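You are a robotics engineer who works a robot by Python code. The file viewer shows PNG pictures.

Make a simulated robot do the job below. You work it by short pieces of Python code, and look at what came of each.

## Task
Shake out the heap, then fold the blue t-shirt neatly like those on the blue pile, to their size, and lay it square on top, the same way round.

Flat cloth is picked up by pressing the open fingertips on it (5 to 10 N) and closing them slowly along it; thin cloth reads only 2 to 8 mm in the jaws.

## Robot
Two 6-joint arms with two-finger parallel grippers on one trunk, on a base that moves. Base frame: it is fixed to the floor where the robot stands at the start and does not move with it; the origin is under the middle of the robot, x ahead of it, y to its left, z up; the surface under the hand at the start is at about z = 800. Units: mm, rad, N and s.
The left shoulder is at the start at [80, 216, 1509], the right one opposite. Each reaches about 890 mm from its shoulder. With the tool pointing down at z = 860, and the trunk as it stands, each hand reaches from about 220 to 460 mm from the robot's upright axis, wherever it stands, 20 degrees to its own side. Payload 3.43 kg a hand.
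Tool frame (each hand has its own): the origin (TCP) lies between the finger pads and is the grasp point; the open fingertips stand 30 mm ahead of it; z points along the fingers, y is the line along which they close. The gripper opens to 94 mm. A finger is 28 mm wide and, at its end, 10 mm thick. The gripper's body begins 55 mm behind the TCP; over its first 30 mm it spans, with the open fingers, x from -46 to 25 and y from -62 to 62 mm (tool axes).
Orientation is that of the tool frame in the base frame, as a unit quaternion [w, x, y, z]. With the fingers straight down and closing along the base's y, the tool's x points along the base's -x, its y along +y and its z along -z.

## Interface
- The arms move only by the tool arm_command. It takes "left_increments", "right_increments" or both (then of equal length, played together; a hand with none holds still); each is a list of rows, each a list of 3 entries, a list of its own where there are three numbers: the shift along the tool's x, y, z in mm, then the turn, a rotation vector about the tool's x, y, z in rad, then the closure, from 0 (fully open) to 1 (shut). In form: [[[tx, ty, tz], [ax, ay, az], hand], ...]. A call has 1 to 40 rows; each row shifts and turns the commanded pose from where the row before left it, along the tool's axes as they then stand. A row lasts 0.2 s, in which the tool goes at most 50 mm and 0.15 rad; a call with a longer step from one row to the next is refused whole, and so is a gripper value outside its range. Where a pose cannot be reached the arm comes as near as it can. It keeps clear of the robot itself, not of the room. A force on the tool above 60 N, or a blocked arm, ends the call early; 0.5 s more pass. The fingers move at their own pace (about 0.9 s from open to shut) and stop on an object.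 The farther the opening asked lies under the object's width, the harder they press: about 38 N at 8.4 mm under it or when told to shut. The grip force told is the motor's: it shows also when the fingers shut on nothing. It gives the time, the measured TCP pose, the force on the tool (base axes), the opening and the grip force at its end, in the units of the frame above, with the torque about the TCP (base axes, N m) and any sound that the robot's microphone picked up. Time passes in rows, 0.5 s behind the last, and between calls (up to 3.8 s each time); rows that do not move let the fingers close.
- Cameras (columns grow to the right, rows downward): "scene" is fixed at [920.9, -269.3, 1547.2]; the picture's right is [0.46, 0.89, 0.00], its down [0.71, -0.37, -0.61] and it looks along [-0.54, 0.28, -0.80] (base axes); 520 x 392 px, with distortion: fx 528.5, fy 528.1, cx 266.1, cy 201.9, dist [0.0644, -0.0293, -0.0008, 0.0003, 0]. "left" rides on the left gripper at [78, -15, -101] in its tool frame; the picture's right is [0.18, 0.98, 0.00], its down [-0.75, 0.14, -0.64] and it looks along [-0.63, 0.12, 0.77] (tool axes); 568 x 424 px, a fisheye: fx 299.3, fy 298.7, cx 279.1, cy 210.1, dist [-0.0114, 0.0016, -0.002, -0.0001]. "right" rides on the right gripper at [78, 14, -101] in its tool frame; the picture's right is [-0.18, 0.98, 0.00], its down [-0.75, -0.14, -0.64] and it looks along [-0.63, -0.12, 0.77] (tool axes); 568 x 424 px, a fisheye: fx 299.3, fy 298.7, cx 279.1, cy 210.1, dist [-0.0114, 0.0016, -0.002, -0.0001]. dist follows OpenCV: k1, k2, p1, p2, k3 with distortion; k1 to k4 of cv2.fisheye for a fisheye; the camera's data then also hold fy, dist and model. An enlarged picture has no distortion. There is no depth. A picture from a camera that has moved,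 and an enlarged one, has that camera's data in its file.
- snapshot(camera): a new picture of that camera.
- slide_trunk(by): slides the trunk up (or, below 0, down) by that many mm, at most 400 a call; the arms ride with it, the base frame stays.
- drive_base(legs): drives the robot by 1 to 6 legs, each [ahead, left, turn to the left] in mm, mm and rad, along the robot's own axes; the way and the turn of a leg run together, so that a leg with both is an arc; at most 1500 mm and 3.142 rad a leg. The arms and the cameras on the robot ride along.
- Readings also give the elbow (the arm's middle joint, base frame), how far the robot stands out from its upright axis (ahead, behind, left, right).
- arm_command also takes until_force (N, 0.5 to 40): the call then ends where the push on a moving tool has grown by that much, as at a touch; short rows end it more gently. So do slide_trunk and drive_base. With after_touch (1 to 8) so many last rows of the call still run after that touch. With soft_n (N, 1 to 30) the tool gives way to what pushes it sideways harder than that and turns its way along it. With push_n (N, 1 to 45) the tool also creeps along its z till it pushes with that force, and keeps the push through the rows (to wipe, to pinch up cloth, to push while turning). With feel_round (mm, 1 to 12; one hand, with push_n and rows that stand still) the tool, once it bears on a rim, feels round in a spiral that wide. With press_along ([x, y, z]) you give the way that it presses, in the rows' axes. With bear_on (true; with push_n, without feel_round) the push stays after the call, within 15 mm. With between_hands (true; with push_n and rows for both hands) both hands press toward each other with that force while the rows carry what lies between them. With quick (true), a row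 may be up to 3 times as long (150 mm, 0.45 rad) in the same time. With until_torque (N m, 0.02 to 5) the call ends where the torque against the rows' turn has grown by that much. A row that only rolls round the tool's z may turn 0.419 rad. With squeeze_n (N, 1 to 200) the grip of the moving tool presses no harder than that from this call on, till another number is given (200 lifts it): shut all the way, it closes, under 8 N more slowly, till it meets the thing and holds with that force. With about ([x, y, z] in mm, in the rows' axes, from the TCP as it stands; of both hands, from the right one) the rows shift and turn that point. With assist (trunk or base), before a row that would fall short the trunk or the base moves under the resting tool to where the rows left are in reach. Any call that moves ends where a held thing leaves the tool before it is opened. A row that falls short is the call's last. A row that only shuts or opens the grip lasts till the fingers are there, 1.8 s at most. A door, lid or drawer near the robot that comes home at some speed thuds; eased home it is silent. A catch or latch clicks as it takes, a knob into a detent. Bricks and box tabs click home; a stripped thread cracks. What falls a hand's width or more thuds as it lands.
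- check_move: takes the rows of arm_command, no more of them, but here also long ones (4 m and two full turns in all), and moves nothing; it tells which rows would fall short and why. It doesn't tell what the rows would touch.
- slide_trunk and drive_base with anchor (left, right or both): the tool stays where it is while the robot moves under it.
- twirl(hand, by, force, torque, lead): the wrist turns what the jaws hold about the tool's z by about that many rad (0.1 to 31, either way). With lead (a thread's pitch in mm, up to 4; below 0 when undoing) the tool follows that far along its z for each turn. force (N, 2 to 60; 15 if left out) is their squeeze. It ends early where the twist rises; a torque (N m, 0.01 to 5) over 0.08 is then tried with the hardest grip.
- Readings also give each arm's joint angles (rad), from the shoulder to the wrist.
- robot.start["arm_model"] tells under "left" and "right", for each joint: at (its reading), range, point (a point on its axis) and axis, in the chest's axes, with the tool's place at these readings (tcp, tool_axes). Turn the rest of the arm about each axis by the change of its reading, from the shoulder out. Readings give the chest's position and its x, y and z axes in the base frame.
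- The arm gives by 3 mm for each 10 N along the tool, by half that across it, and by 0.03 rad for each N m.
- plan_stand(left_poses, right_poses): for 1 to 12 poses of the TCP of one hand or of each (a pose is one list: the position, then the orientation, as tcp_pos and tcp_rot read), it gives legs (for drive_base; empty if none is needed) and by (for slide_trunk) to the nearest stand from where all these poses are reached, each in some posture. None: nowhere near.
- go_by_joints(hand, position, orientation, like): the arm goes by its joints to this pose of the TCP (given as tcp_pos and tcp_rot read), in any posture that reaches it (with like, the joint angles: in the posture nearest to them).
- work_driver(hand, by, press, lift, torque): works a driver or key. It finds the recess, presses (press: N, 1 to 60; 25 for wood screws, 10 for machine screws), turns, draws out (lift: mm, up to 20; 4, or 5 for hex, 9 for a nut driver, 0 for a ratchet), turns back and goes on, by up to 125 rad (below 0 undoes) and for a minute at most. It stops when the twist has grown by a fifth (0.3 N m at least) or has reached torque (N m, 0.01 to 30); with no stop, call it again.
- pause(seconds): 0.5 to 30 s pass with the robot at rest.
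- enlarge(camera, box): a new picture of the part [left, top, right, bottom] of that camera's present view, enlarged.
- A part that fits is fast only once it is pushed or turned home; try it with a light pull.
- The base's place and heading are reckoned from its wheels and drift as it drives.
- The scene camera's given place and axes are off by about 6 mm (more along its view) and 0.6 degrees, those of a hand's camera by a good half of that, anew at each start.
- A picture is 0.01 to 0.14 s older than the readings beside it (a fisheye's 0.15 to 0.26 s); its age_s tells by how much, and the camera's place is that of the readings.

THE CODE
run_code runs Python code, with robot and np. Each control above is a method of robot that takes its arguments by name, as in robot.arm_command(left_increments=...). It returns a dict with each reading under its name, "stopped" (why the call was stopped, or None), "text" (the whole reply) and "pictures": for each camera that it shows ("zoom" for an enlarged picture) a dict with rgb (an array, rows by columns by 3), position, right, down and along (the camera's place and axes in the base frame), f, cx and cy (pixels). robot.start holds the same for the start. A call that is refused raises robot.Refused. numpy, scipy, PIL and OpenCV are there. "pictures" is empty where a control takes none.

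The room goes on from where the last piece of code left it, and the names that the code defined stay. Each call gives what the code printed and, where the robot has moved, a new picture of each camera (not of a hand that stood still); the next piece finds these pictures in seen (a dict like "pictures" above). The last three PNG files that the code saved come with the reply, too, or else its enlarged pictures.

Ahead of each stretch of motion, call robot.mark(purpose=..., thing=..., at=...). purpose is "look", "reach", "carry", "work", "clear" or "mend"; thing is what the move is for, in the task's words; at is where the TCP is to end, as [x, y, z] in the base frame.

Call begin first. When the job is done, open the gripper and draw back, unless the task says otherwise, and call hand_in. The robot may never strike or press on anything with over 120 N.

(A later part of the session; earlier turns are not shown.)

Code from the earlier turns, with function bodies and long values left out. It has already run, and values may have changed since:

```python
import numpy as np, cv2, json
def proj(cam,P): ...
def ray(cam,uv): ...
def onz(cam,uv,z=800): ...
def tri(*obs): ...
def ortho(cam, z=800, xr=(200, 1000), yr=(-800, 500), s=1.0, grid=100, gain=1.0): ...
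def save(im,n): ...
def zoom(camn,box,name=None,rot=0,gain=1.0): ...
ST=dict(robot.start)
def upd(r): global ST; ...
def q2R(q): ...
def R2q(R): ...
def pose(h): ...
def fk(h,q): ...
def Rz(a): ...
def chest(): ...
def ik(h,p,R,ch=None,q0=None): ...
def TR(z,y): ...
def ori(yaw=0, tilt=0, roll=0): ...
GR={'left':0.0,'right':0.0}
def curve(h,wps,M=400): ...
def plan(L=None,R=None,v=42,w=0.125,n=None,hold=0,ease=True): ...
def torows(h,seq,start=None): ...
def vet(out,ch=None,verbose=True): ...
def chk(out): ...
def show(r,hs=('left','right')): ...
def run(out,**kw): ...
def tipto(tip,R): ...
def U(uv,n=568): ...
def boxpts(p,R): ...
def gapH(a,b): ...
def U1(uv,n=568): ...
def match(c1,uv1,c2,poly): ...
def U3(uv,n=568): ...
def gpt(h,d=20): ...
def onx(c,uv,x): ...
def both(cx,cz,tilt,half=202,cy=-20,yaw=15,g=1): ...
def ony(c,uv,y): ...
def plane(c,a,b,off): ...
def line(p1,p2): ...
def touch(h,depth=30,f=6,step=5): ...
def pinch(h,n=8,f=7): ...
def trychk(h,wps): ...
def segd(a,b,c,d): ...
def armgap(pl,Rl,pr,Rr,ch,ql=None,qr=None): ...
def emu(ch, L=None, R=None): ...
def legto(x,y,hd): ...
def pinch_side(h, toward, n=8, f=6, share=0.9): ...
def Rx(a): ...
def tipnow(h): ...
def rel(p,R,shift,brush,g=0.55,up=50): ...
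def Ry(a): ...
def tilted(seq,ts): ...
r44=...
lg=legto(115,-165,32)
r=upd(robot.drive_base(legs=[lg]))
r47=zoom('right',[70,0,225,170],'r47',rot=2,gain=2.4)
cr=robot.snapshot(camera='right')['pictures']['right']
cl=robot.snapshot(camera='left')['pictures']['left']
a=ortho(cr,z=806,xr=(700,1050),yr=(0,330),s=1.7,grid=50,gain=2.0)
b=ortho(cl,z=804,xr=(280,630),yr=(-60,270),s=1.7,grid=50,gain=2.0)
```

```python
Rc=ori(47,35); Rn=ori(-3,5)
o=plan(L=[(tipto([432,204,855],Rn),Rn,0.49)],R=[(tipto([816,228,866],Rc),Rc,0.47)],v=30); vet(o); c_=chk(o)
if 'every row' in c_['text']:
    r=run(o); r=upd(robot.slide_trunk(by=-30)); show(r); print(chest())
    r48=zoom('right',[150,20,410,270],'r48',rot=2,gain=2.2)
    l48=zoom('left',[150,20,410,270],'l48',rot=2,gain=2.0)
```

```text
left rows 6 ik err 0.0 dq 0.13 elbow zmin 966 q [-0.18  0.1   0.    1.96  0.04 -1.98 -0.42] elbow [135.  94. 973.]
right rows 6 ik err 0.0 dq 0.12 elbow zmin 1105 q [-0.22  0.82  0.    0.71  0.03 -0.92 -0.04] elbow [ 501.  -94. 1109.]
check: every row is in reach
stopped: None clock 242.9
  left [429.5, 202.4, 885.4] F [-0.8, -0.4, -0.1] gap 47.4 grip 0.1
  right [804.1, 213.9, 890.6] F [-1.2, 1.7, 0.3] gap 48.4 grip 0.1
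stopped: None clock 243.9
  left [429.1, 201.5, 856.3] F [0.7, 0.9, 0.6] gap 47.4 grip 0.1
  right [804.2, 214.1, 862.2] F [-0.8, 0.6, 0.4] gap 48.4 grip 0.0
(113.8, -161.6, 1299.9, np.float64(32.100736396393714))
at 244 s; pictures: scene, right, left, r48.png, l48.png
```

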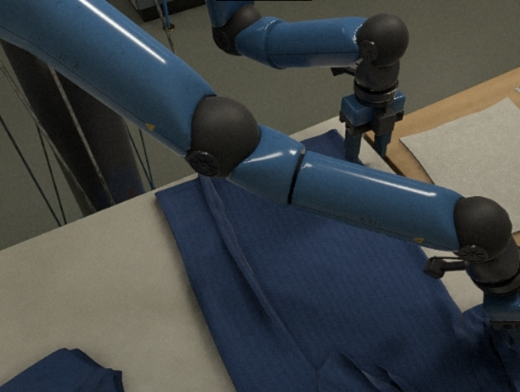

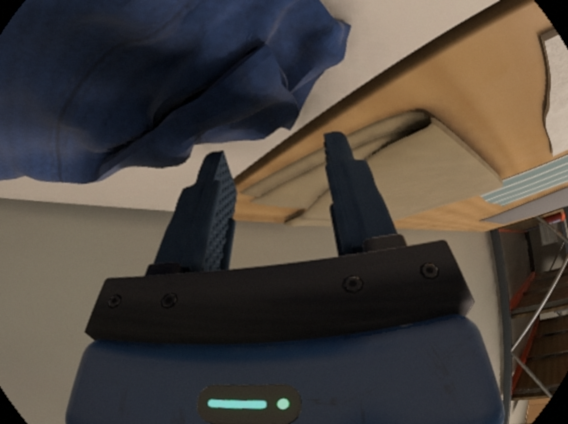

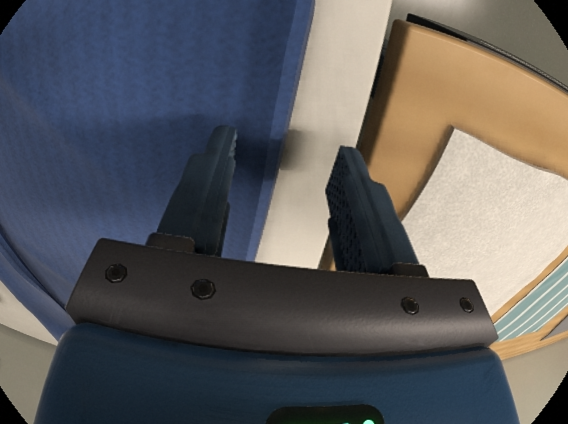

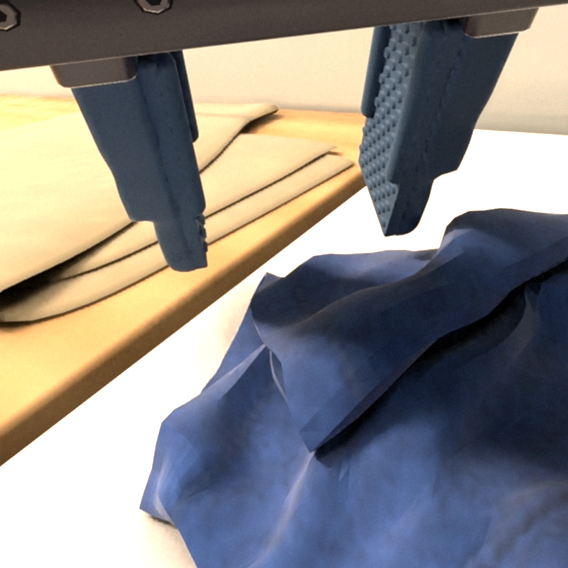

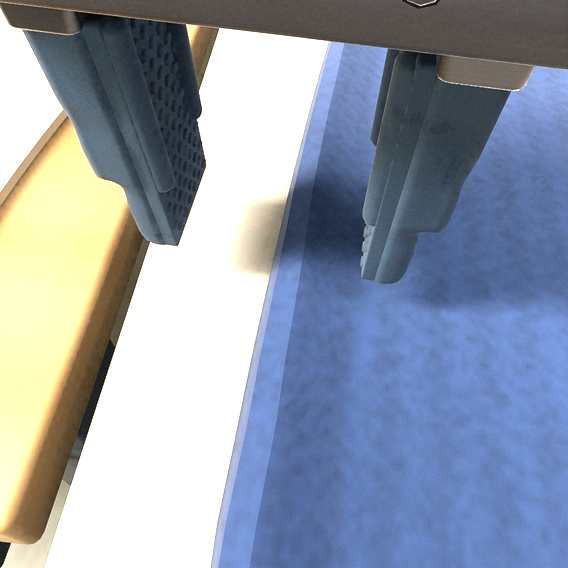

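```python
for a,b in [((50,143),(268,273)),((253,303),(311,452)),((101,389),(140,508)),((118,203),(266,345))]:
    print(tri((r47,U(a)),(r48,U(b))))
for uv in [(275,260),(245,400),(215,550),(310,120)]: print(np.round(onz(l48,U(uv),805)))
print(tipnow('left'),tipnow('right'))
```

```text
(array([827.12959773, 247.95289566, 803.47987033]), [0.998285114699997, 0.998285114699967])
(array([773.39264912, 190.17119438, 808.7301641 ]), [0.21136217064118928, 0.21136217064116133])
(array([750.0100921 , 219.0646524 , 798.81212132]), [0.2703113131902349, 0.2703113131904778])
(array([795.60535298, 221.1261326 , 808.06193976]), [0.9935500443667674, 0.9935500443664712])
[427. 204. 805.]
[385. 206. 805.]
[354. 207. 805.]
[493. 200. 805.]
[431.73737516 201.49394341 826.4161546 ] [815.99448548 226.85078378 837.73967242]
at 244 s; pictures: none, as the robot has not moved
```

```python
o=plan(L=[(tipto([432,199,806],Rn),Rn,0.49)],R=[(tipto([818,229,814],Rc),Rc,0.47)],v=12); vet(o); r=run(o)
def pinch2(tw,n=8,f=6,share=0.9):
    o={}
    for h,toward in tw.items():
        p,R=pose(h); half=ST[h+'_finger_gap']/2-3
        d=R[:,1]*np.sign(R[:,1]@np.array(toward,float))
        o[h]=[(p,R,GR[h])]*2+[(p+d*half*share*min(1,(i+1)/n),R,g) for i,g in enumerate(list(np.linspace(GR[h],1,n+1)[1:])+[1,1,1])]
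    return run(o,push_n=f)
r=pinch2({'left':[0,-1,0],'right':[0.73,-0.68,0]}); print(tipnow('left'),tipnow('right'))
r49=zoom('right',[100,0,410,270],'r49',rot=2,gain=2.2)
l49=zoom('left',[150,20,410,270],'l49',rot=2,gain=2.0)
```

```text
left rows 5 ik err 0.0 dq 0.02 elbow zmin 942 q [-0.18  0.08  0.    1.92  0.04 -1.92 -0.41] elbow [129.  88. 942.]
right rows 5 ik err 0.0 dq 0.07 elbow zmin 1081 q [-0.23  0.89  0.    0.5   0.03 -0.78 -0.05] elbow [ 510.  -86. 1100.]
stopped: None clock 245.2
  left [429.3, 198.9, 835.0] F [0.2, 0.4, 2.0] gap 47.4 grip 0.1
  right [806.0, 216.4, 837.5] F [0.1, 0.9, 1.6] gap 48.4 grip 0.1
stopped: None clock 248.0
  left [429.1, 180.9, 833.6] F [2.0, 1.7, 5.2] gap 2.2 grip 33.7
  right [822.5, 206.8, 834.9] F [-3.8, 2.0, 6.7] gap 8.1 grip 4.6
[431.73377841 180.76623658 803.71613615] [834.21863379 219.41397714 810.33251737]
at 248 s; pictures: scene, right, left, r49.png, l49.png
```

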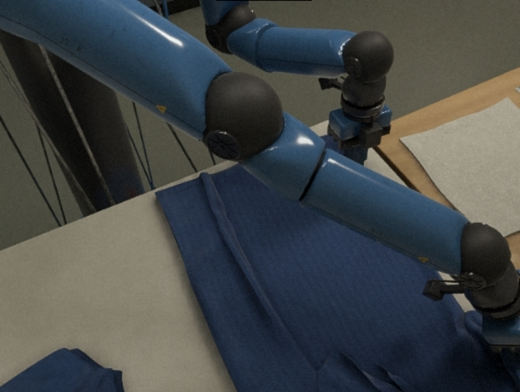

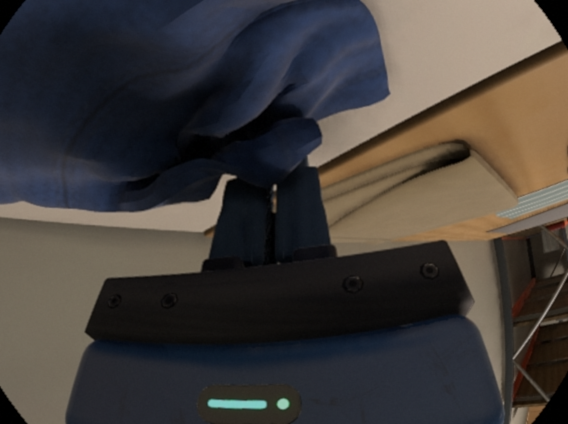

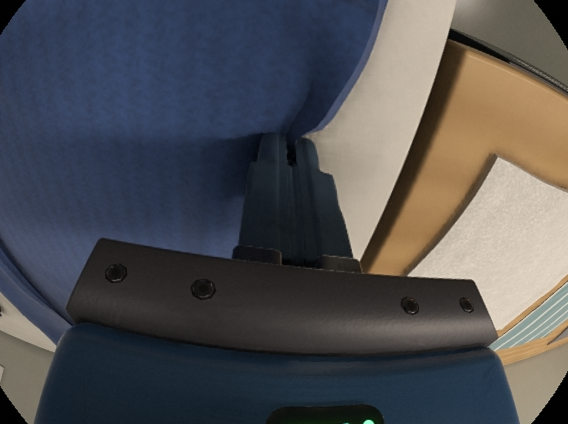

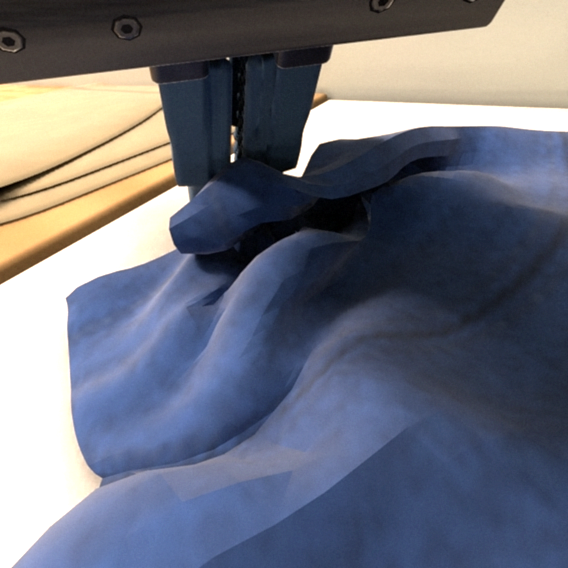

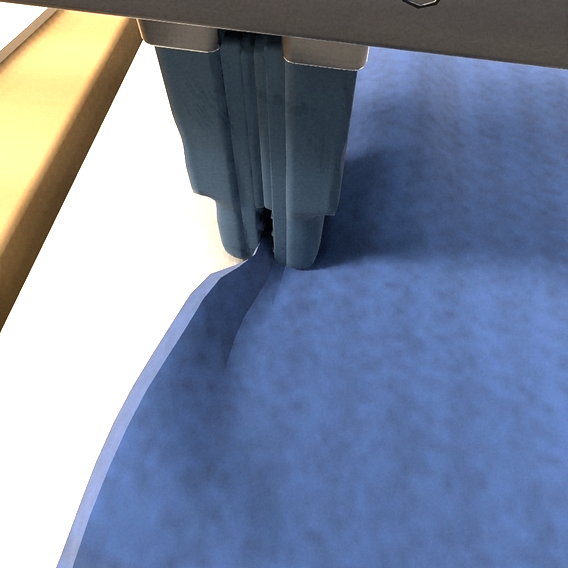

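```python
tl,tr=tipnow('left'),tipnow('right')
Lw=[];Rw=[]
for s in np.linspace(0,1,9)[1:]:
    ph=np.pi*s; RL_=Rx(22*s)@ori(-3,5+16*np.sin(ph)+9*s)
    Lw.append((tipto([432-9*s,92+89*np.cos(ph),804+58*np.sin(ph)+15*s],RL_),RL_,1))
    RR_=ori(47-89*s,35-10*s)
    Rw.append((tipto([tr[0]+(803-tr[0])*s,67+152*np.cos(ph),810+118*np.sin(ph)+19*s],RR_),RR_,1))
o=plan(L=Lw,R=Rw,v=26); vet(o); c_=chk(o)
print([armgap(a[0],a[1],b[0],b[1],chest())[2] for a,b in zip(Lw,Rw)])
if 'every row' in c_['text']:
    robot.mark(purpose='work',thing='blue t-shirt (fold the left side in)',at=Rw[-1][0].tolist())
    r=run(o)
    save(ortho(robot.snapshot(camera='scene')['pictures']['scene'],z=808,xr=(250,900),yr=(-450,400),s=1.2,grid=50,gain=1.9),'p1')
    r50=zoom('right',[0,0,568,260],'r50',rot=2,gain=2.0)
    l50=zoom('left',[0,0,568,260],'l50',rot=2,gain=1.8)
```

```text
left rows 21 ik err 0.0 dq 0.07 elbow zmin 936 q [-1.   -0.03  0.    2.01 -0.46 -1.88  0.18] elbow [ 90.  51. 937.]
right rows 21 ik err 0.0 dq 0.17 elbow zmin 996 q [-0.02  0.49  0.    1.34 -0.42 -1.7   1.23] elbow [ 464. -192.  997.]
check: every row is in reach
[268, 261, 251, 236, 218, 198, 173, 147]
stopped: None clock 252.7
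  left [416.5, -7.9, 844.6] F [0.4, 0.4, 1.3] gap 2.2 grip 33.5
  right [793.4, -77.5, 855.2] F [1.7, 1.3, 3.3] gap 4.0 grip 34.4
at 253 s; pictures: scene, right, left, p1.png, r50.png, l50.png
```

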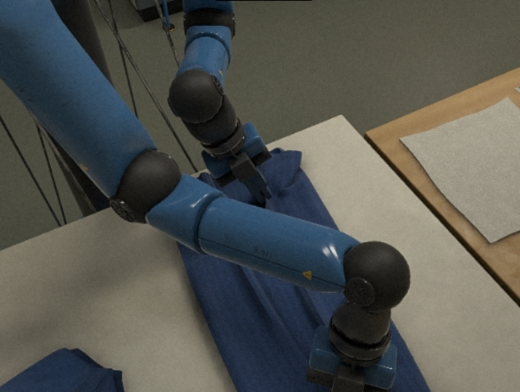

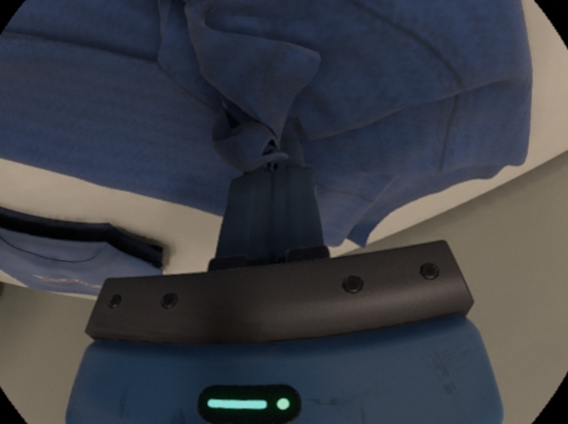

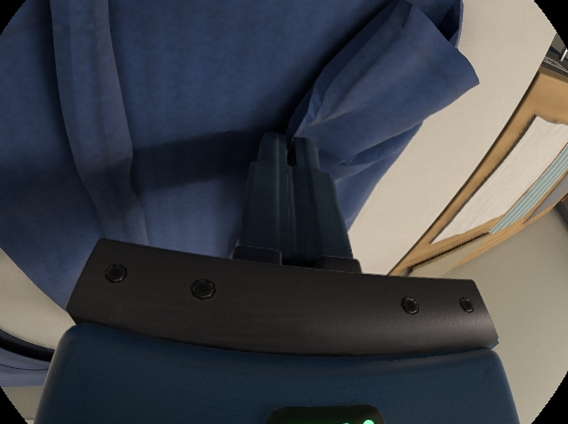

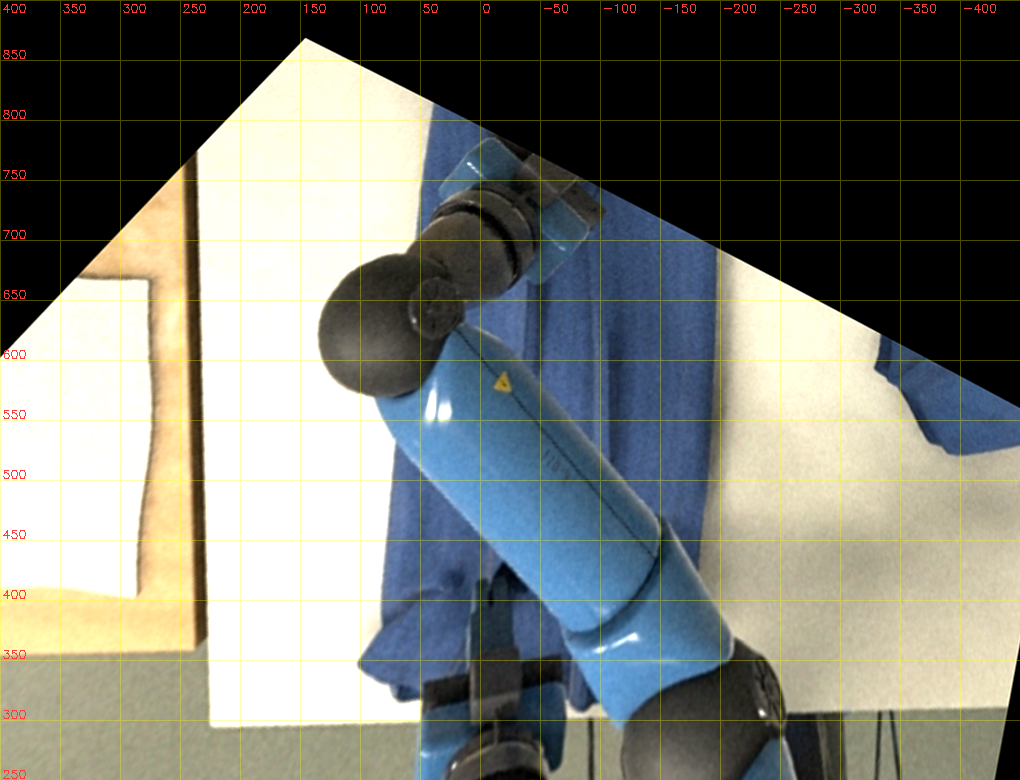

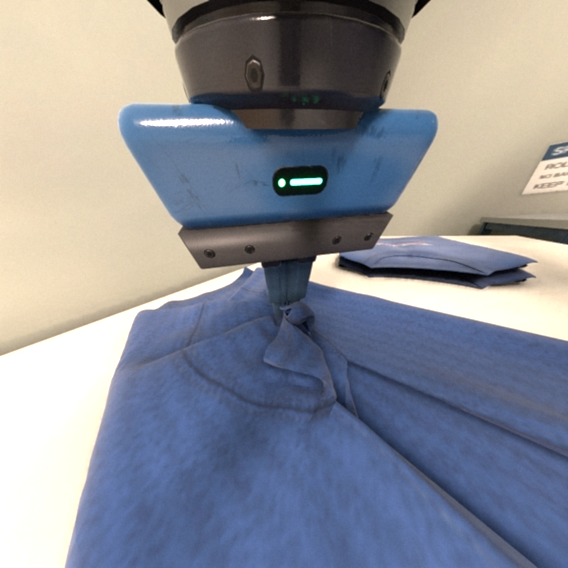

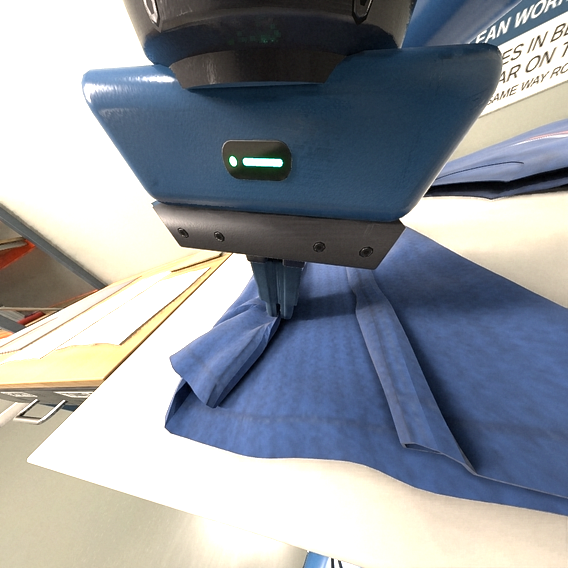

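```python
Lw=[];Rw=[]
for ph,k,dz in [(155,0.92,0),(125,0.95,0),(92,1,0),(118,1,0),(145,1,3),(168,1,9),(180,1,15)]:
    s=ph/180; a=np.radians(ph); RL_=Rx(22*s+ (10 if k==1 and 100<ph<170 else 0))@ori(-3,5+26*np.sin(a)+9*s)
    Lw.append((tipto([428-5*s,99+86*k*np.cos(a),804+88*k*np.sin(a)+dz],RL_),RL_,1))
    RR_=ori(47-89*s,35-10*s)
    Rw.append((tipto([828-22*s,78+126*np.cos(a),808+116*k*np.sin(a)+dz*1.45],RR_),RR_,1))
o=plan(L=Lw,R=Rw,v=26); vet(o); c_=chk(o)
if 'every row' in c_['text']:
    robot.mark(purpose='mend',thing='blue t-shirt (lay the left flap anew)',at=Rw[-1][0].tolist())
    r=run(o)
    save(ortho(robot.snapshot(camera='scene')['pictures']['scene'],z=808,xr=(250,900),yr=(-450,400),s=1.2,grid=50,gain=1.9),'p1')
    r50=zoom('right',[0,0,568,260],'r50',rot=2,gain=2.0)
    l50=zoom('left',[250,0,568,260],'l50',rot=2,gain=1.8)
```

```text
left rows 19 ik err 0.0 dq 0.17 elbow zmin 936 q [-0.98 -0.04  0.    2.03 -0.45 -1.87  0.16] elbow [ 87.  55. 936.]
right rows 19 ik err 0.0 dq 0.11 elbow zmin 997 q [-0.07  0.56  0.    1.23 -0.43 -1.68  1.3 ] elbow [ 476. -170. 1012.]
check: left hand would fall short: row 15, 16 (row 15: the arm would meet the robot's body; short by 5.0 mm and 0.017 rad; another posture of the arm reaches the last pose; with assist the robot looks for a place from which the rows are in reach)
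at 253 s; pictures: scene
```

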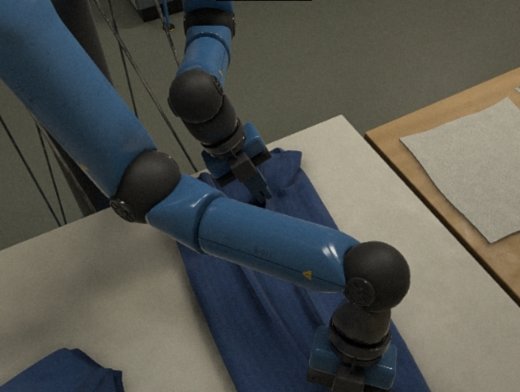

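```python
Lw=[];Rw=[]
for ph,k,dz in [(155,0.92,0),(125,0.95,0),(92,1,0),(118,1,0),(145,1,3),(168,1,9),(180,1,15)]:
    s=ph/180; a=np.radians(ph); RL_=Rx(21*s)@ori(-3,6+21*np.sin(a)+7*s)
    Lw.append((tipto([430-5*s,99+86*k*np.cos(a),804+88*k*np.sin(a)+dz],RL_),RL_,1))
    RR_=ori(47-89*s,35-10*s)
    Rw.append((tipto([828-22*s,78+126*np.cos(a),808+116*k*np.sin(a)+dz*1.45],RR_),RR_,1))
o=plan(L=Lw,R=Rw,v=26); vet(o); c_=chk(o)
if 'every row' in c_['text']:
    robot.mark(purpose='mend',thing='blue t-shirt (lay the left flap anew)',at=Rw[-1][0].tolist())
    r=run(o)
    save(ortho(robot.snapshot(camera='scene')['pictures']['scene'],z=808,xr=(250,900),yr=(-450,400),s=1.2,grid=50,gain=1.9),'p1')
    r50=zoom('right',[0,0,568,260],'r50',rot=2,gain=2.0)
    l50=zoom('left',[250,0,568,260],'l50',rot=2,gain=1.8)
```

```text
left rows 18 ik err 0.0 dq 0.10 elbow zmin 936 q [-0.96 -0.03  0.    2.02 -0.43 -1.88  0.15] elbow [ 92.  53. 937.]
right rows 18 ik err 0.0 dq 0.11 elbow zmin 997 q [-0.07  0.56  0.    1.23 -0.43 -1.68  1.3 ] elbow [ 476. -170. 1012.]
check: every row is in reach
stopped: None clock 256.8
  left [418.4, 3.2, 845.5] F [0.8, 0.1, -0.1] gap 2.2 grip 33.2
  right [797.3, -39.0, 856.9] F [1.7, 2.8, 2.2] gap 3.7 grip 34.1
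at 257 s; pictures: scene, right, left, p1.png, r50.png, l50.png
```

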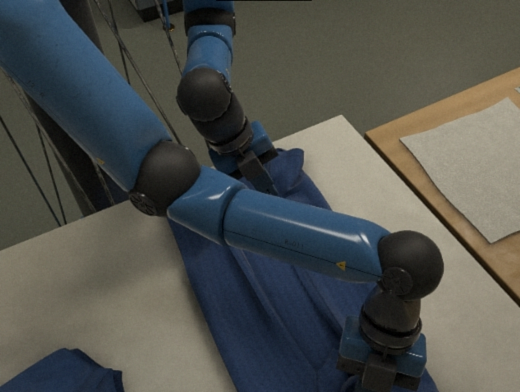

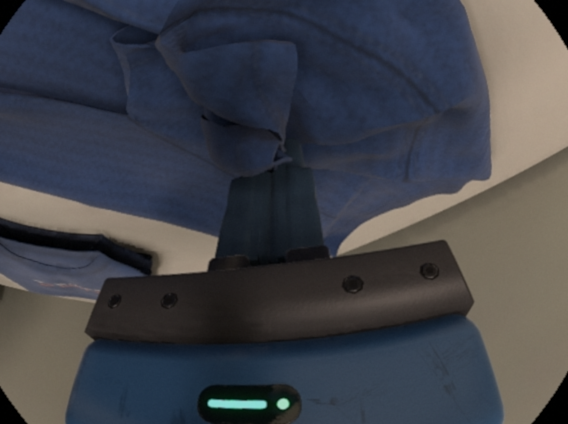

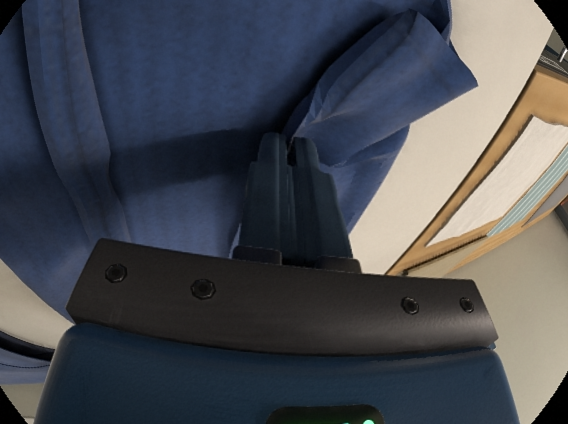

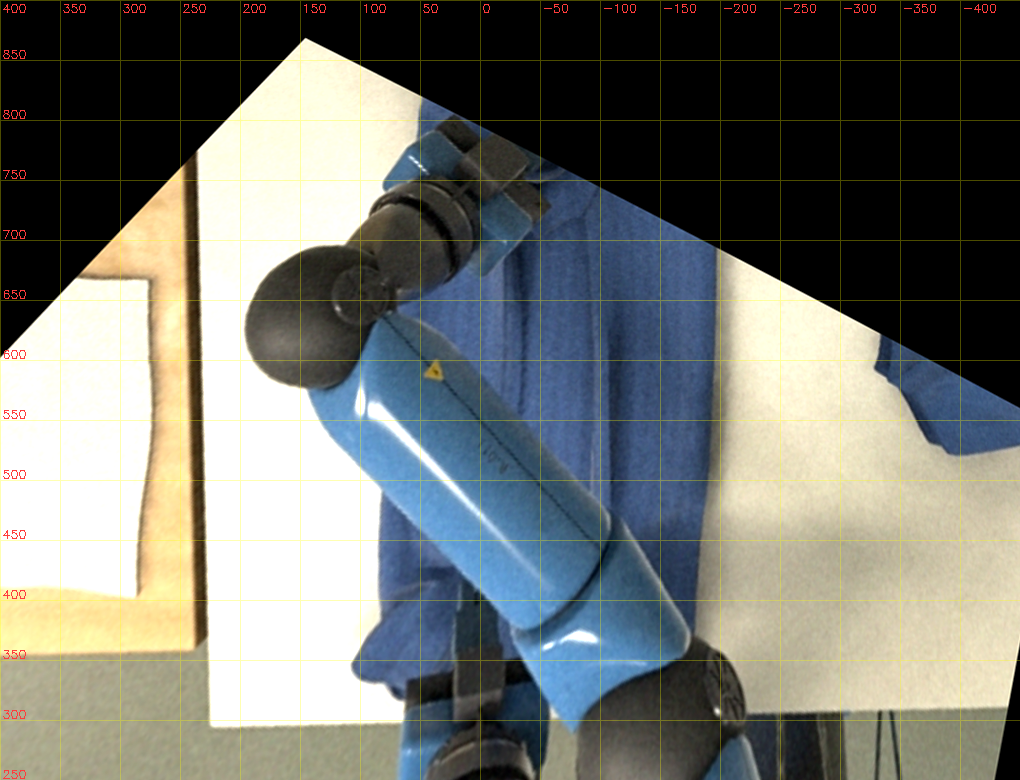

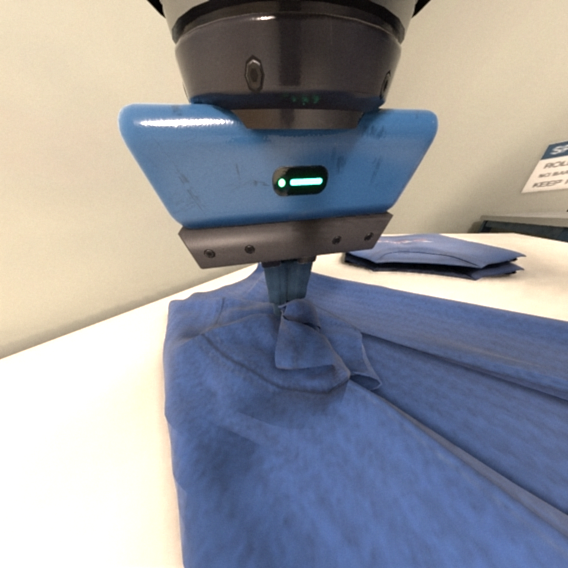

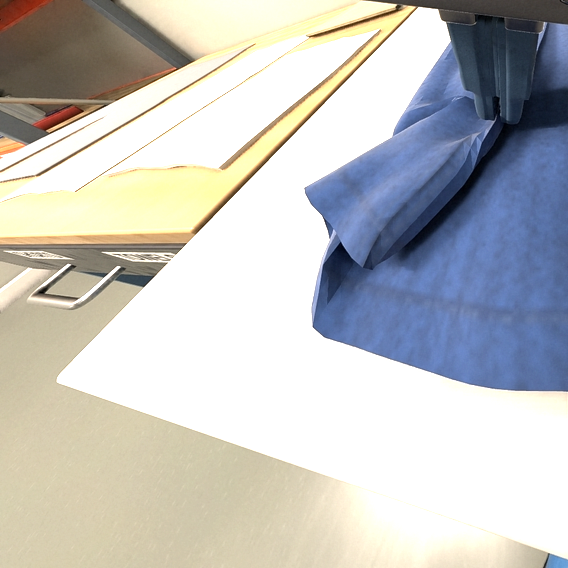

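```python
for uv in [(168,302),(163,360),(166,420),(176,480),(185,565),(200,290),(258,266),(312,277),(420,300),(566,322)]:
    print(uv,[np.round(onz(r50,U(uv),z)[:2]).tolist() for z in (804,810,816)])
s6=zoom('scene',[240,130,340,205],'s6',gain=2.8)
r51=zoom('right',[330,0,540,260],'r51',rot=2,gain=2.2)
```

```text
(168, 302) [[1002.0, 24.0], [987.0, 26.0], [972.0, 27.0]]
(163, 360) [[871.0, 58.0], [863.0, 57.0], [855.0, 57.0]]
(166, 420) [[814.0, 68.0], [809.0, 67.0], [804.0, 66.0]]
(176, 480) [[782.0, 71.0], [779.0, 70.0], [776.0, 68.0]]
(185, 565) [[758.0, 75.0], [756.0, 73.0], [754.0, 72.0]]
(200, 290) [[1000.0, -27.0], [985.0, -23.0], [970.0, -19.0]]
(258, 266) [[1008.0, -186.0], [993.0, -174.0], [978.0, -161.0]]
(312, 277) [[841.0, -187.0], [834.0, -174.0], [828.0, -162.0]]
(420, 300) [[678.0, -184.0], [680.0, -172.0], [682.0, -160.0]]
(566, 322) [[572.0, -203.0], [580.0, -190.0], [588.0, -176.0]]
at 257 s; pictures: s6.png, r51.png
```

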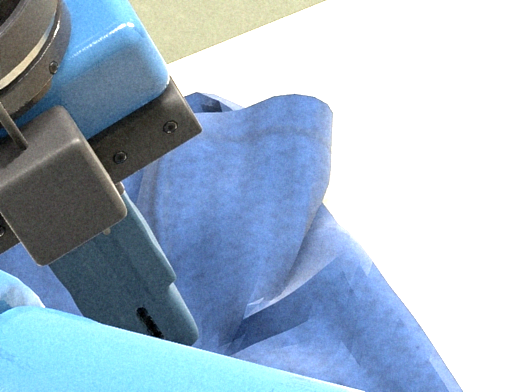

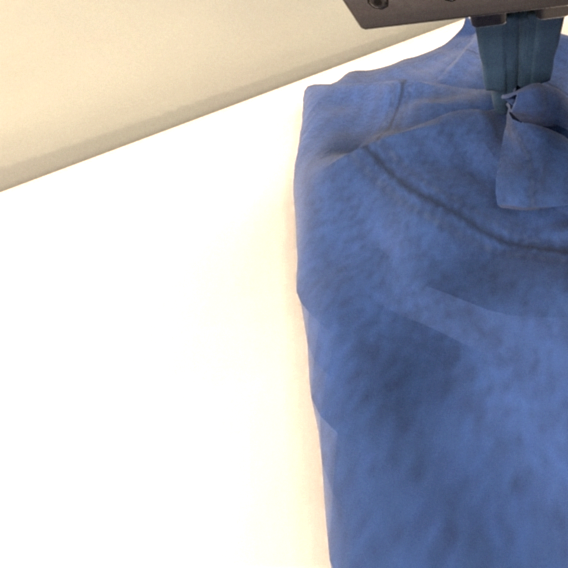

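```python
G=tipnow('right'); print('G',G)
for nm,c,uv in [('tip',r51,(402,83)),('seam a',r51,(390,130)),('seam b',r51,(365,150)),('corner',r51,(306,86)),('edge',r51,(350,72)),('edge2',r51,(400,62)),('neckR',r51,(468,20)),('armpit',r50,(348,378)),('r cuff',r50,(380,387))]:
    print(nm,[np.round(onz(c,U(uv),z)[:2]).tolist() for z in (804,812,820)])
save(ortho(robot.snapshot(camera='right')['pictures']['right'],z=812,xr=(680,1060),yr=(-260,140),s=2,grid=50,gain=2.0),'p2')
save(ortho(r44,z=810,xr=(680,1060),yr=(-260,240),s=2,grid=50,gain=2.0),'p1')
```

```text
G [806.61390622 -47.60049118 829.71024637]
tip [[928.0, -34.0], [913.0, -29.0], [898.0, -23.0]]
seam a [[875.0, 4.0], [864.0, 7.0], [853.0, 10.0]]
seam b [[870.0, 22.0], [860.0, 24.0], [849.0, 26.0]]
corner [[1008.0, 21.0], [987.0, 23.0], [967.0, 25.0]]
edge [[1000.0, -15.0], [980.0, -11.0], [960.0, -6.0]]
edge2 [[974.0, -57.0], [956.0, -50.0], [938.0, -42.0]]
neckR [[1023.0, -204.0], [1001.0, -186.0], [980.0, -168.0]]
armpit [[728.0, -26.0], [728.0, -21.0], [727.0, -15.0]]
r cuff [[708.0, -33.0], [710.0, -27.0], [711.0, -21.0]]
at 257 s; pictures: p2.png, p1.png
```

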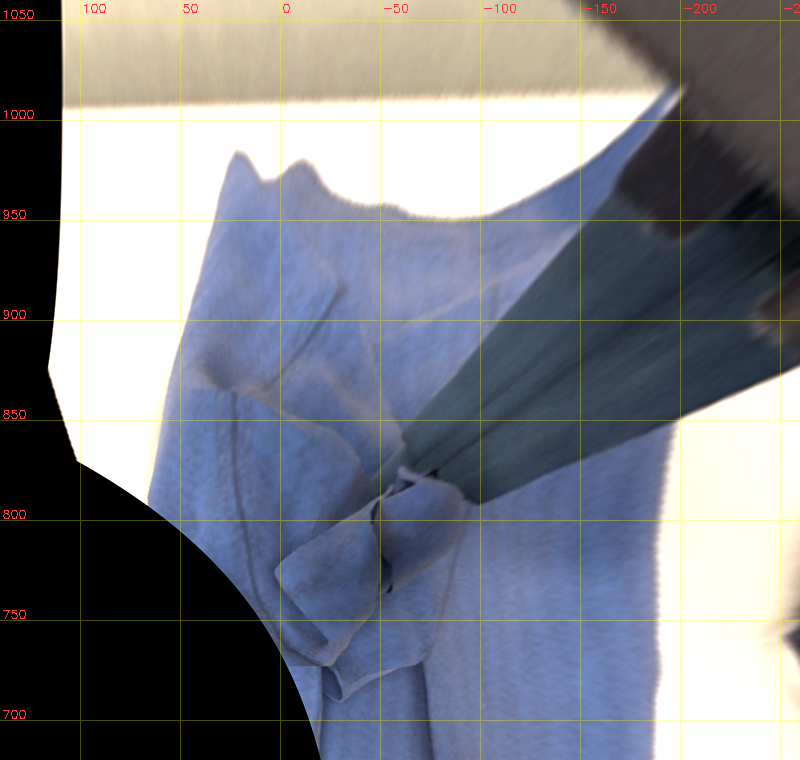

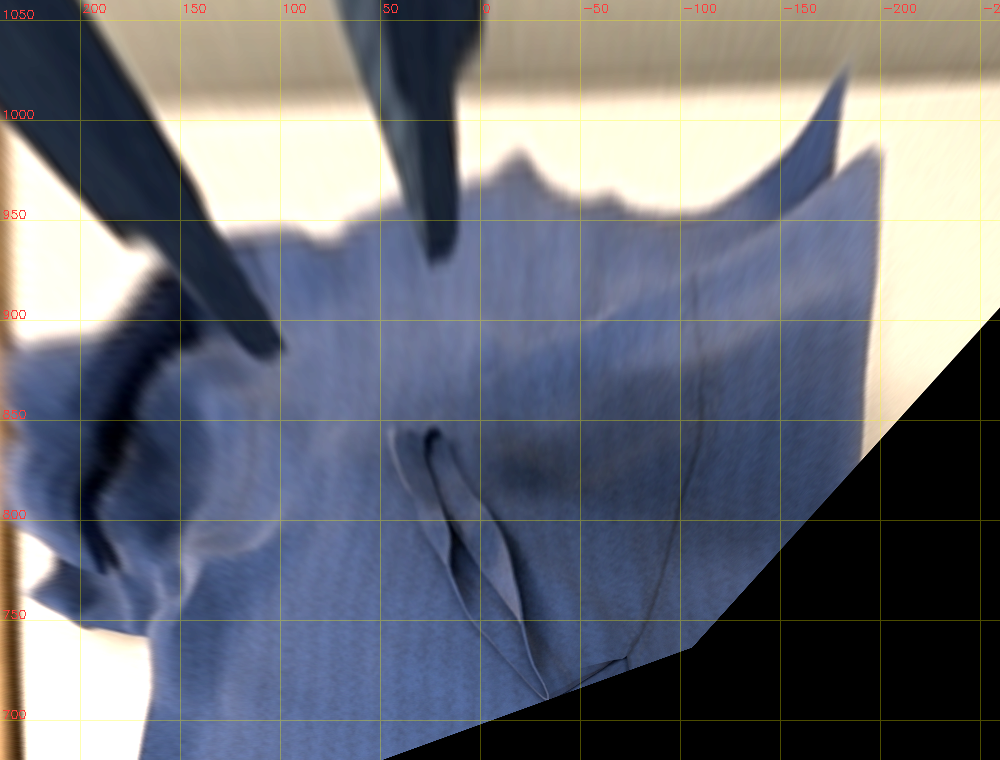

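```python
def flap(ph,k,dz,rl=88,rr=120):
    s=ph/180; a=np.radians(ph); RL_=Rx(21*s)@ori(-3,6+21*np.sin(a)+7*s); RR_=ori(47-89*s,35-10*s)
    return (tipto([431-6*s,99+rl*np.cos(a),804+rl*k*np.sin(a)+dz],RL_),RL_,1),(tipto([845-6*s,76+rr*np.cos(a),808+rr*k*np.sin(a)+dz*1.45],RR_),RR_,1)
W=[flap(155,0.9,4),flap(120,0.9,0),flap(85,0.92,0),flap(50,1,0,92,128),flap(18,1,0,98,140)]
o=plan(L=[w[0] for w in W],R=[w[1] for w in W],v=28); vet(o); c_=chk(o)
if 'every row' in c_['text']:
    robot.mark(purpose='mend',thing='blue t-shirt (lay the left flap anew)',at=flap(180,1,15)[1][0].tolist())
    r=run(o)
    save(ortho(robot.snapshot(camera='scene')['pictures']['scene'],z=808,xr=(250,900),yr=(-450,400),s=1.2,grid=50,gain=1.9),'p1')
    r52=zoom('right',[0,0,330,260],'r52',rot=2,gain=2.0)
    l52=zoom('left',[0,0,568,260],'l52',rot=2,gain=1.8)
```

```text
left rows 16 ik err 0.0 dq 0.10 elbow zmin 936 q [-0.18  0.01  0.    2.08  0.06 -1.87 -0.41] elbow [103.  78. 938.]
right rows 16 ik err 0.0 dq 0.13 elbow zmin 1015 q [-0.21  0.88  0.    0.64 -0.07 -0.93  0.13] elbow [ 514.  -91. 1098.]
check: every row is in reach
stopped: None clock 260.6
  left [423.5, 191.1, 863.7] F [0.1, -0.3, 0.2] gap 2.2 grip 33.2
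  right [830.2, 198.8, 875.8] F [-0.7, -0.5, 1.7] gap 3.7 grip 34.4
at 261 s; pictures: scene, right, left, p1.png, r52.png, l52.png
```

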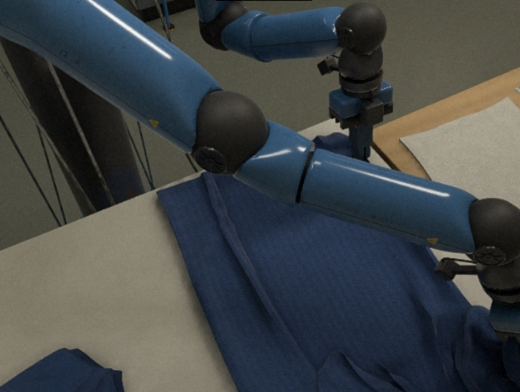

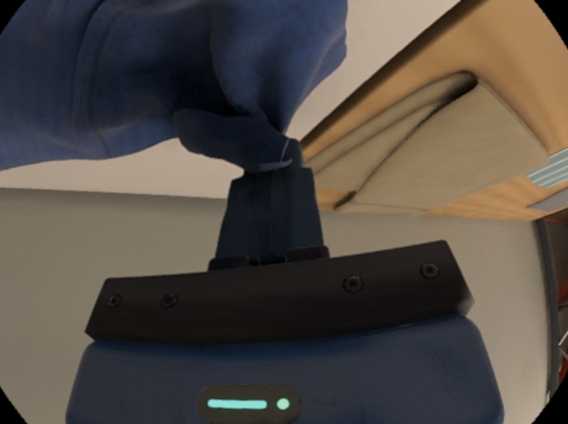

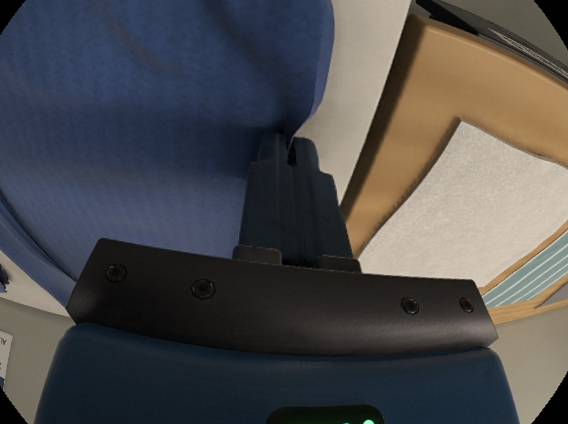

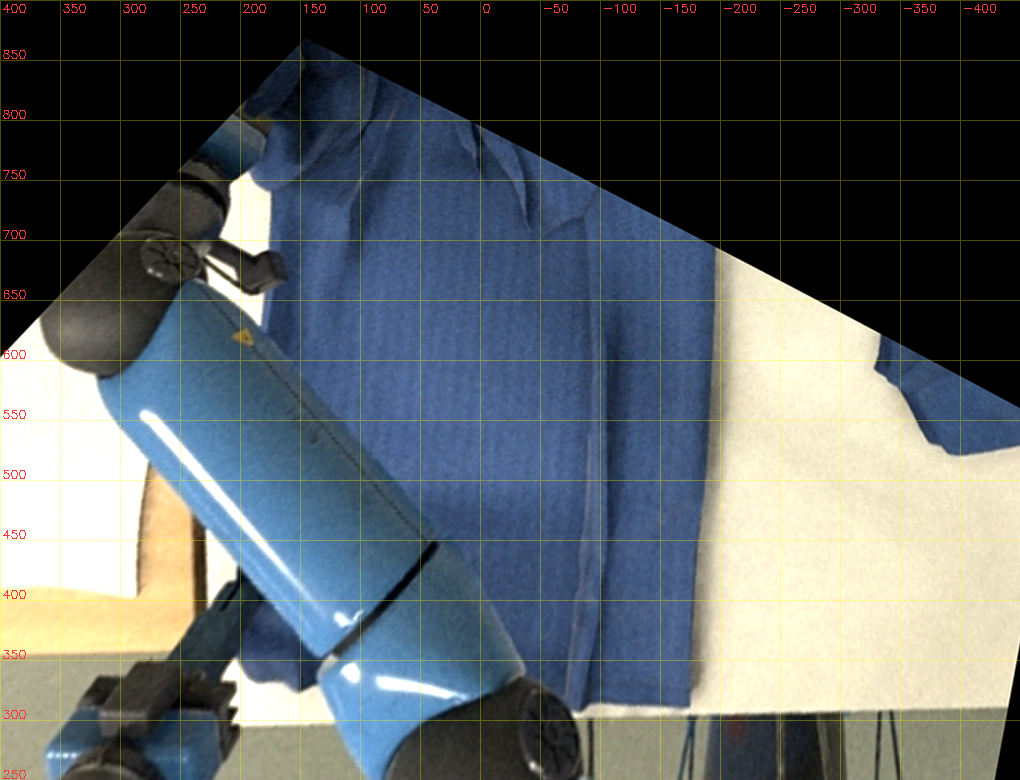

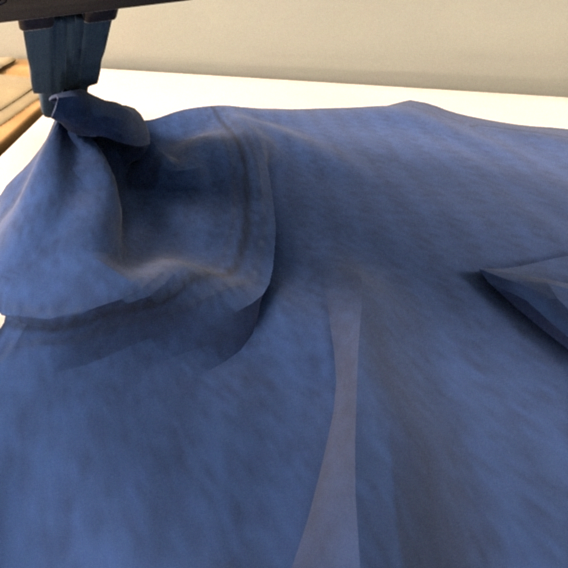

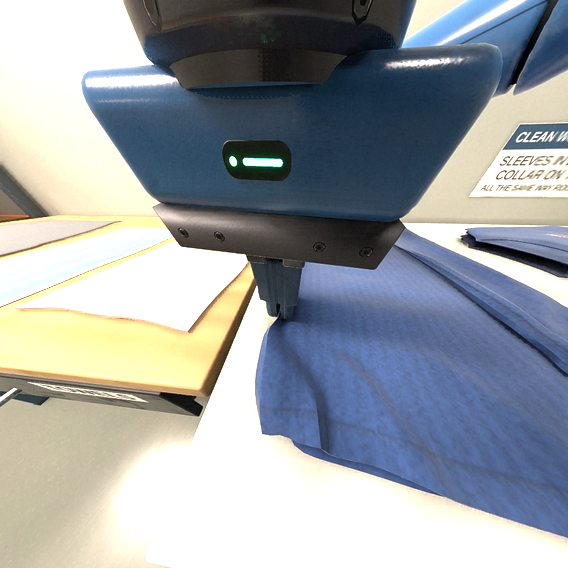

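```python
ch=chest()
for x,lean,t in [(355,0,0),(355,10,3),(365,0,3),(365,12,5),(380,12,5)]:
    Ls=[];Rs_=[]
    for ph in (0,45,90,135,160,180):
        s=ph/180; a=np.radians(ph); RL_=Rx(lean*s)@ori(-3,t+12*np.sin(a))
        Ls.append((tipto([x-5*s,101+80*np.cos(a),804+70*np.sin(a)+14*s],RL_),RL_)); Rs_.append(flap(max(ph,18),1,15*s)[1][:2])
    print(x,lean,t,emu(ch,L=Ls,R=Rs_)[:200])
for uv in [(262,433),(256,390),(262,345),(325,452),(445,497),(295,447)]: print(uv,np.round(onz(l52,U(uv),805)))
```

```text
355 0 0 left hand would fall short: row 2, 3, 4, 5, 6 (row 2: joint 5 at its end (1 is at the shoulder); short by 41.0 mm and 0.087 rad; the last pose is in reach with the trunk moved by 50.0 mm; with assist 
355 10 3 left hand would fall short: row 5, 6 (row 5: joint 5 at its end (1 is at the shoulder); short by 7.0 mm and 0.035 rad; the last pose is in reach with the trunk moved by 50.0 mm; with assist the robot 
365 0 3 every row is in reach
365 12 5 every row is in reach
380 12 5 every row is in reach
(262, 433) [333. 194. 805.]
(256, 390) [356. 205. 805.]
(262, 345) [395. 210. 805.]
(325, 452) [331. 152. 805.]
(445, 497) [323.  87. 805.]
(295, 447) [330. 171. 805.]
at 261 s; pictures: scene
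```

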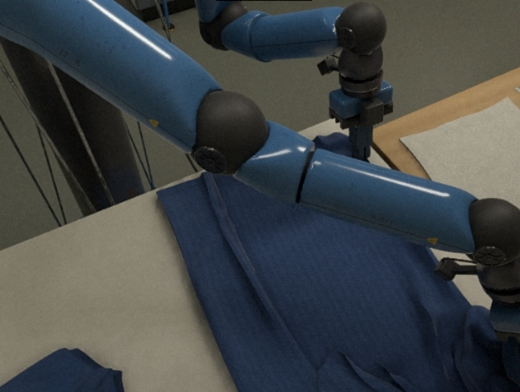

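```python
Rn=ori(-3,5)
o=plan(L=[(tipto([431,203,812],Rn),Rn,1)],v=14)
p=o['left'][-1][0]; o['left']+=[(p,Rn,0.45)]*3+[(p+d,Rn,0.43) for d in np.array([[0,-1,6],[-6,-3,17],[-24,-5,26],[-46,-7,28],[-62,-8,27],[-66,-8,26]])]
vet(o); c_=chk(o)
if 'every row' in c_['text']:
    robot.mark(purpose='mend',thing='blue t-shirt (take the left hem corner)',at=[362,195,833])
    r=run(o)
    l53=zoom('left',[100,0,450,260],'l53',rot=2,gain=1.8)
    s7=zoom('scene',[260,90,400,200],'s7',gain=2.4)
```

```text
left rows 14 ik err 7.1 dq 0.08 elbow zmin 936 q [-0.12 -0.07  0.    2.19  0.05 -2.01 -0.47] elbow [ 77.  68. 936.]
check: left hand would fall short: row 11, 13 (row 11: joint 5 at its end (1 is at the shoulder); short by 8.0 mm and 0.0 rad; the last pose is in reach with the trunk moved by 50.0 mm; with assist the robot looks for a place from which the rows are in reach)
at 261 s; pictures: scene
```

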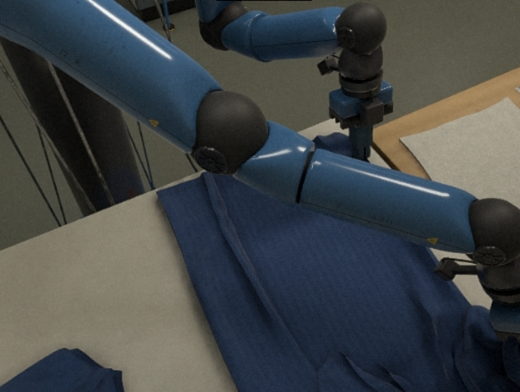

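```python
n=len(o['left']); o['left']=tilted(o['left'],[0]*(n-5)+[3,6,7,7,7]); vet(o); c_=chk(o)
if 'every row' in c_['text']:
    robot.mark(purpose='mend',thing='blue t-shirt (take the left hem corner)',at=[362,195,833])
    r=run(o)
    l53=zoom('left',[100,0,450,260],'l53',rot=2,gain=1.8)
    s7=zoom('scene',[260,90,400,200],'s7',gain=2.4)
    save(ortho(robot.snapshot(camera='left')['pictures']['left'],z=805,xr=(280,500),yr=(50,280),s=3,grid=50,gain=1.9),'p2')
```

```text
left rows 14 ik err 0.0 dq 0.10 elbow zmin 936 q [-0.07 -0.13  0.    2.24  0.11 -1.93 -0.49] elbow [ 59.  59. 936.]
check: every row is in reach
stopped: None clock 264.3
  left [358.2, 195.5, 867.0] F [1.5, 0.6, 0.3] gap 54.2 grip 0.0
at 264 s; pictures: scene, left, l53.png, s7.png, p2.png
```

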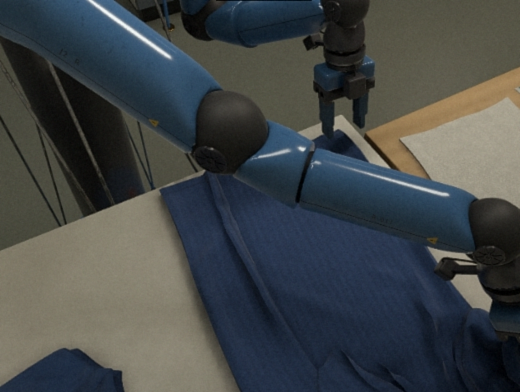

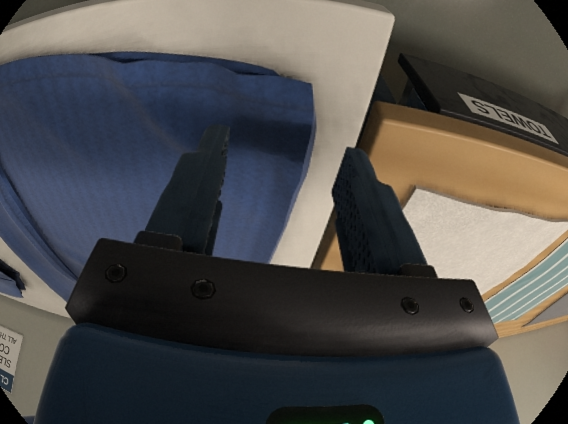

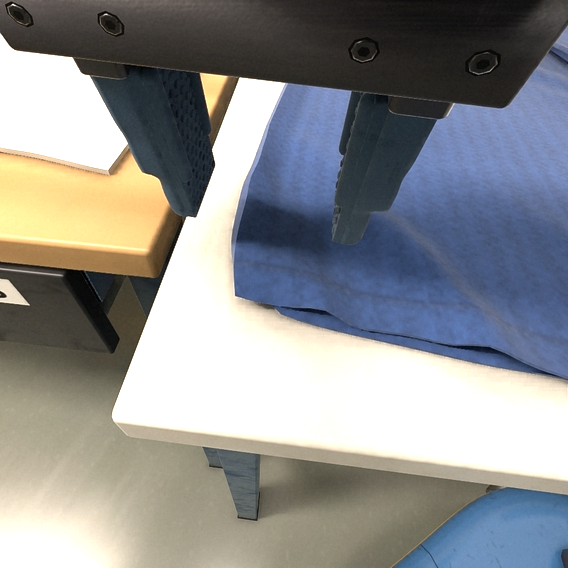

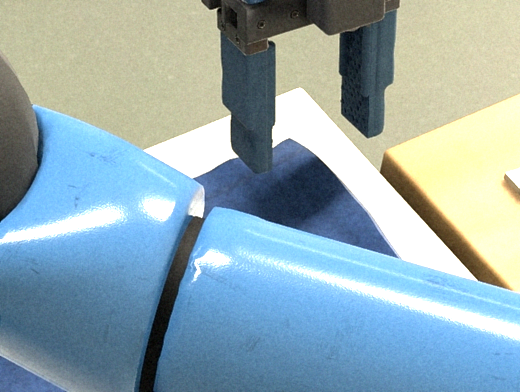

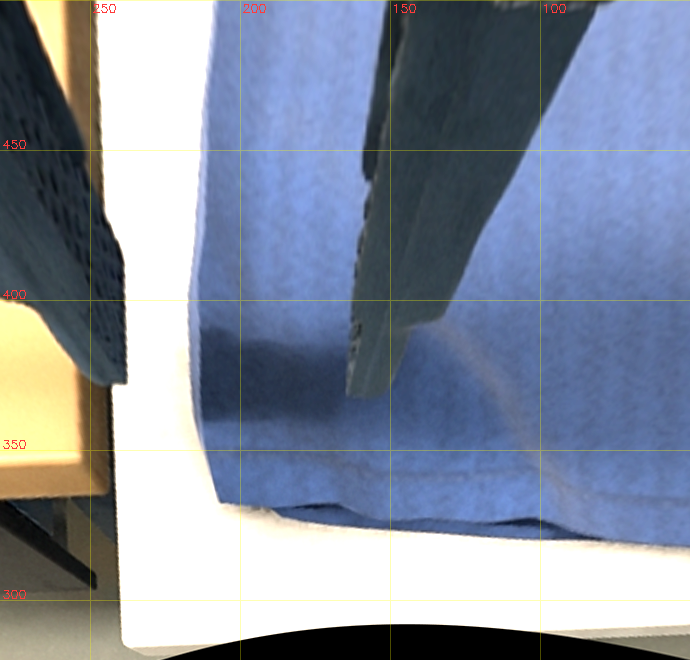

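```python
o=plan(L=[(tipto([364,203,818],ori(-3,6)),ori(-3,6),0.51),(tipto([363,203,806],Rn),Rn,0.51)],v=12); vet(o); r=run(o)
r=pinch2({'left':[0,-1,0]}); print(tipnow('left'))
l54=zoom('left',[100,0,450,260],'l54',rot=2,gain=1.8)
save(ortho(robot.snapshot(camera='scene')['pictures']['scene'],z=808,xr=(250,900),yr=(-450,400),s=1.2,grid=50,gain=1.9),'p1')
```

```text
left rows 6 ik err 0.0 dq 0.04 elbow zmin 936 q [-0.09 -0.08  0.    2.1   0.05 -1.94 -0.5 ] elbow [ 73.  67. 936.]
stopped: None clock 265.8
  left [360.6, 203.7, 835.6] F [0.9, 0.1, 1.4] gap 46.2 grip 0.0
stopped: None clock 268.9
  left [359.9, 184.8, 833.2] F [0.6, 1.4, 5.8] gap 3.4 grip 38.0
[362.41799546 184.7969412  803.30585861]
at 269 s; pictures: scene, left, l54.png, p1.png
```

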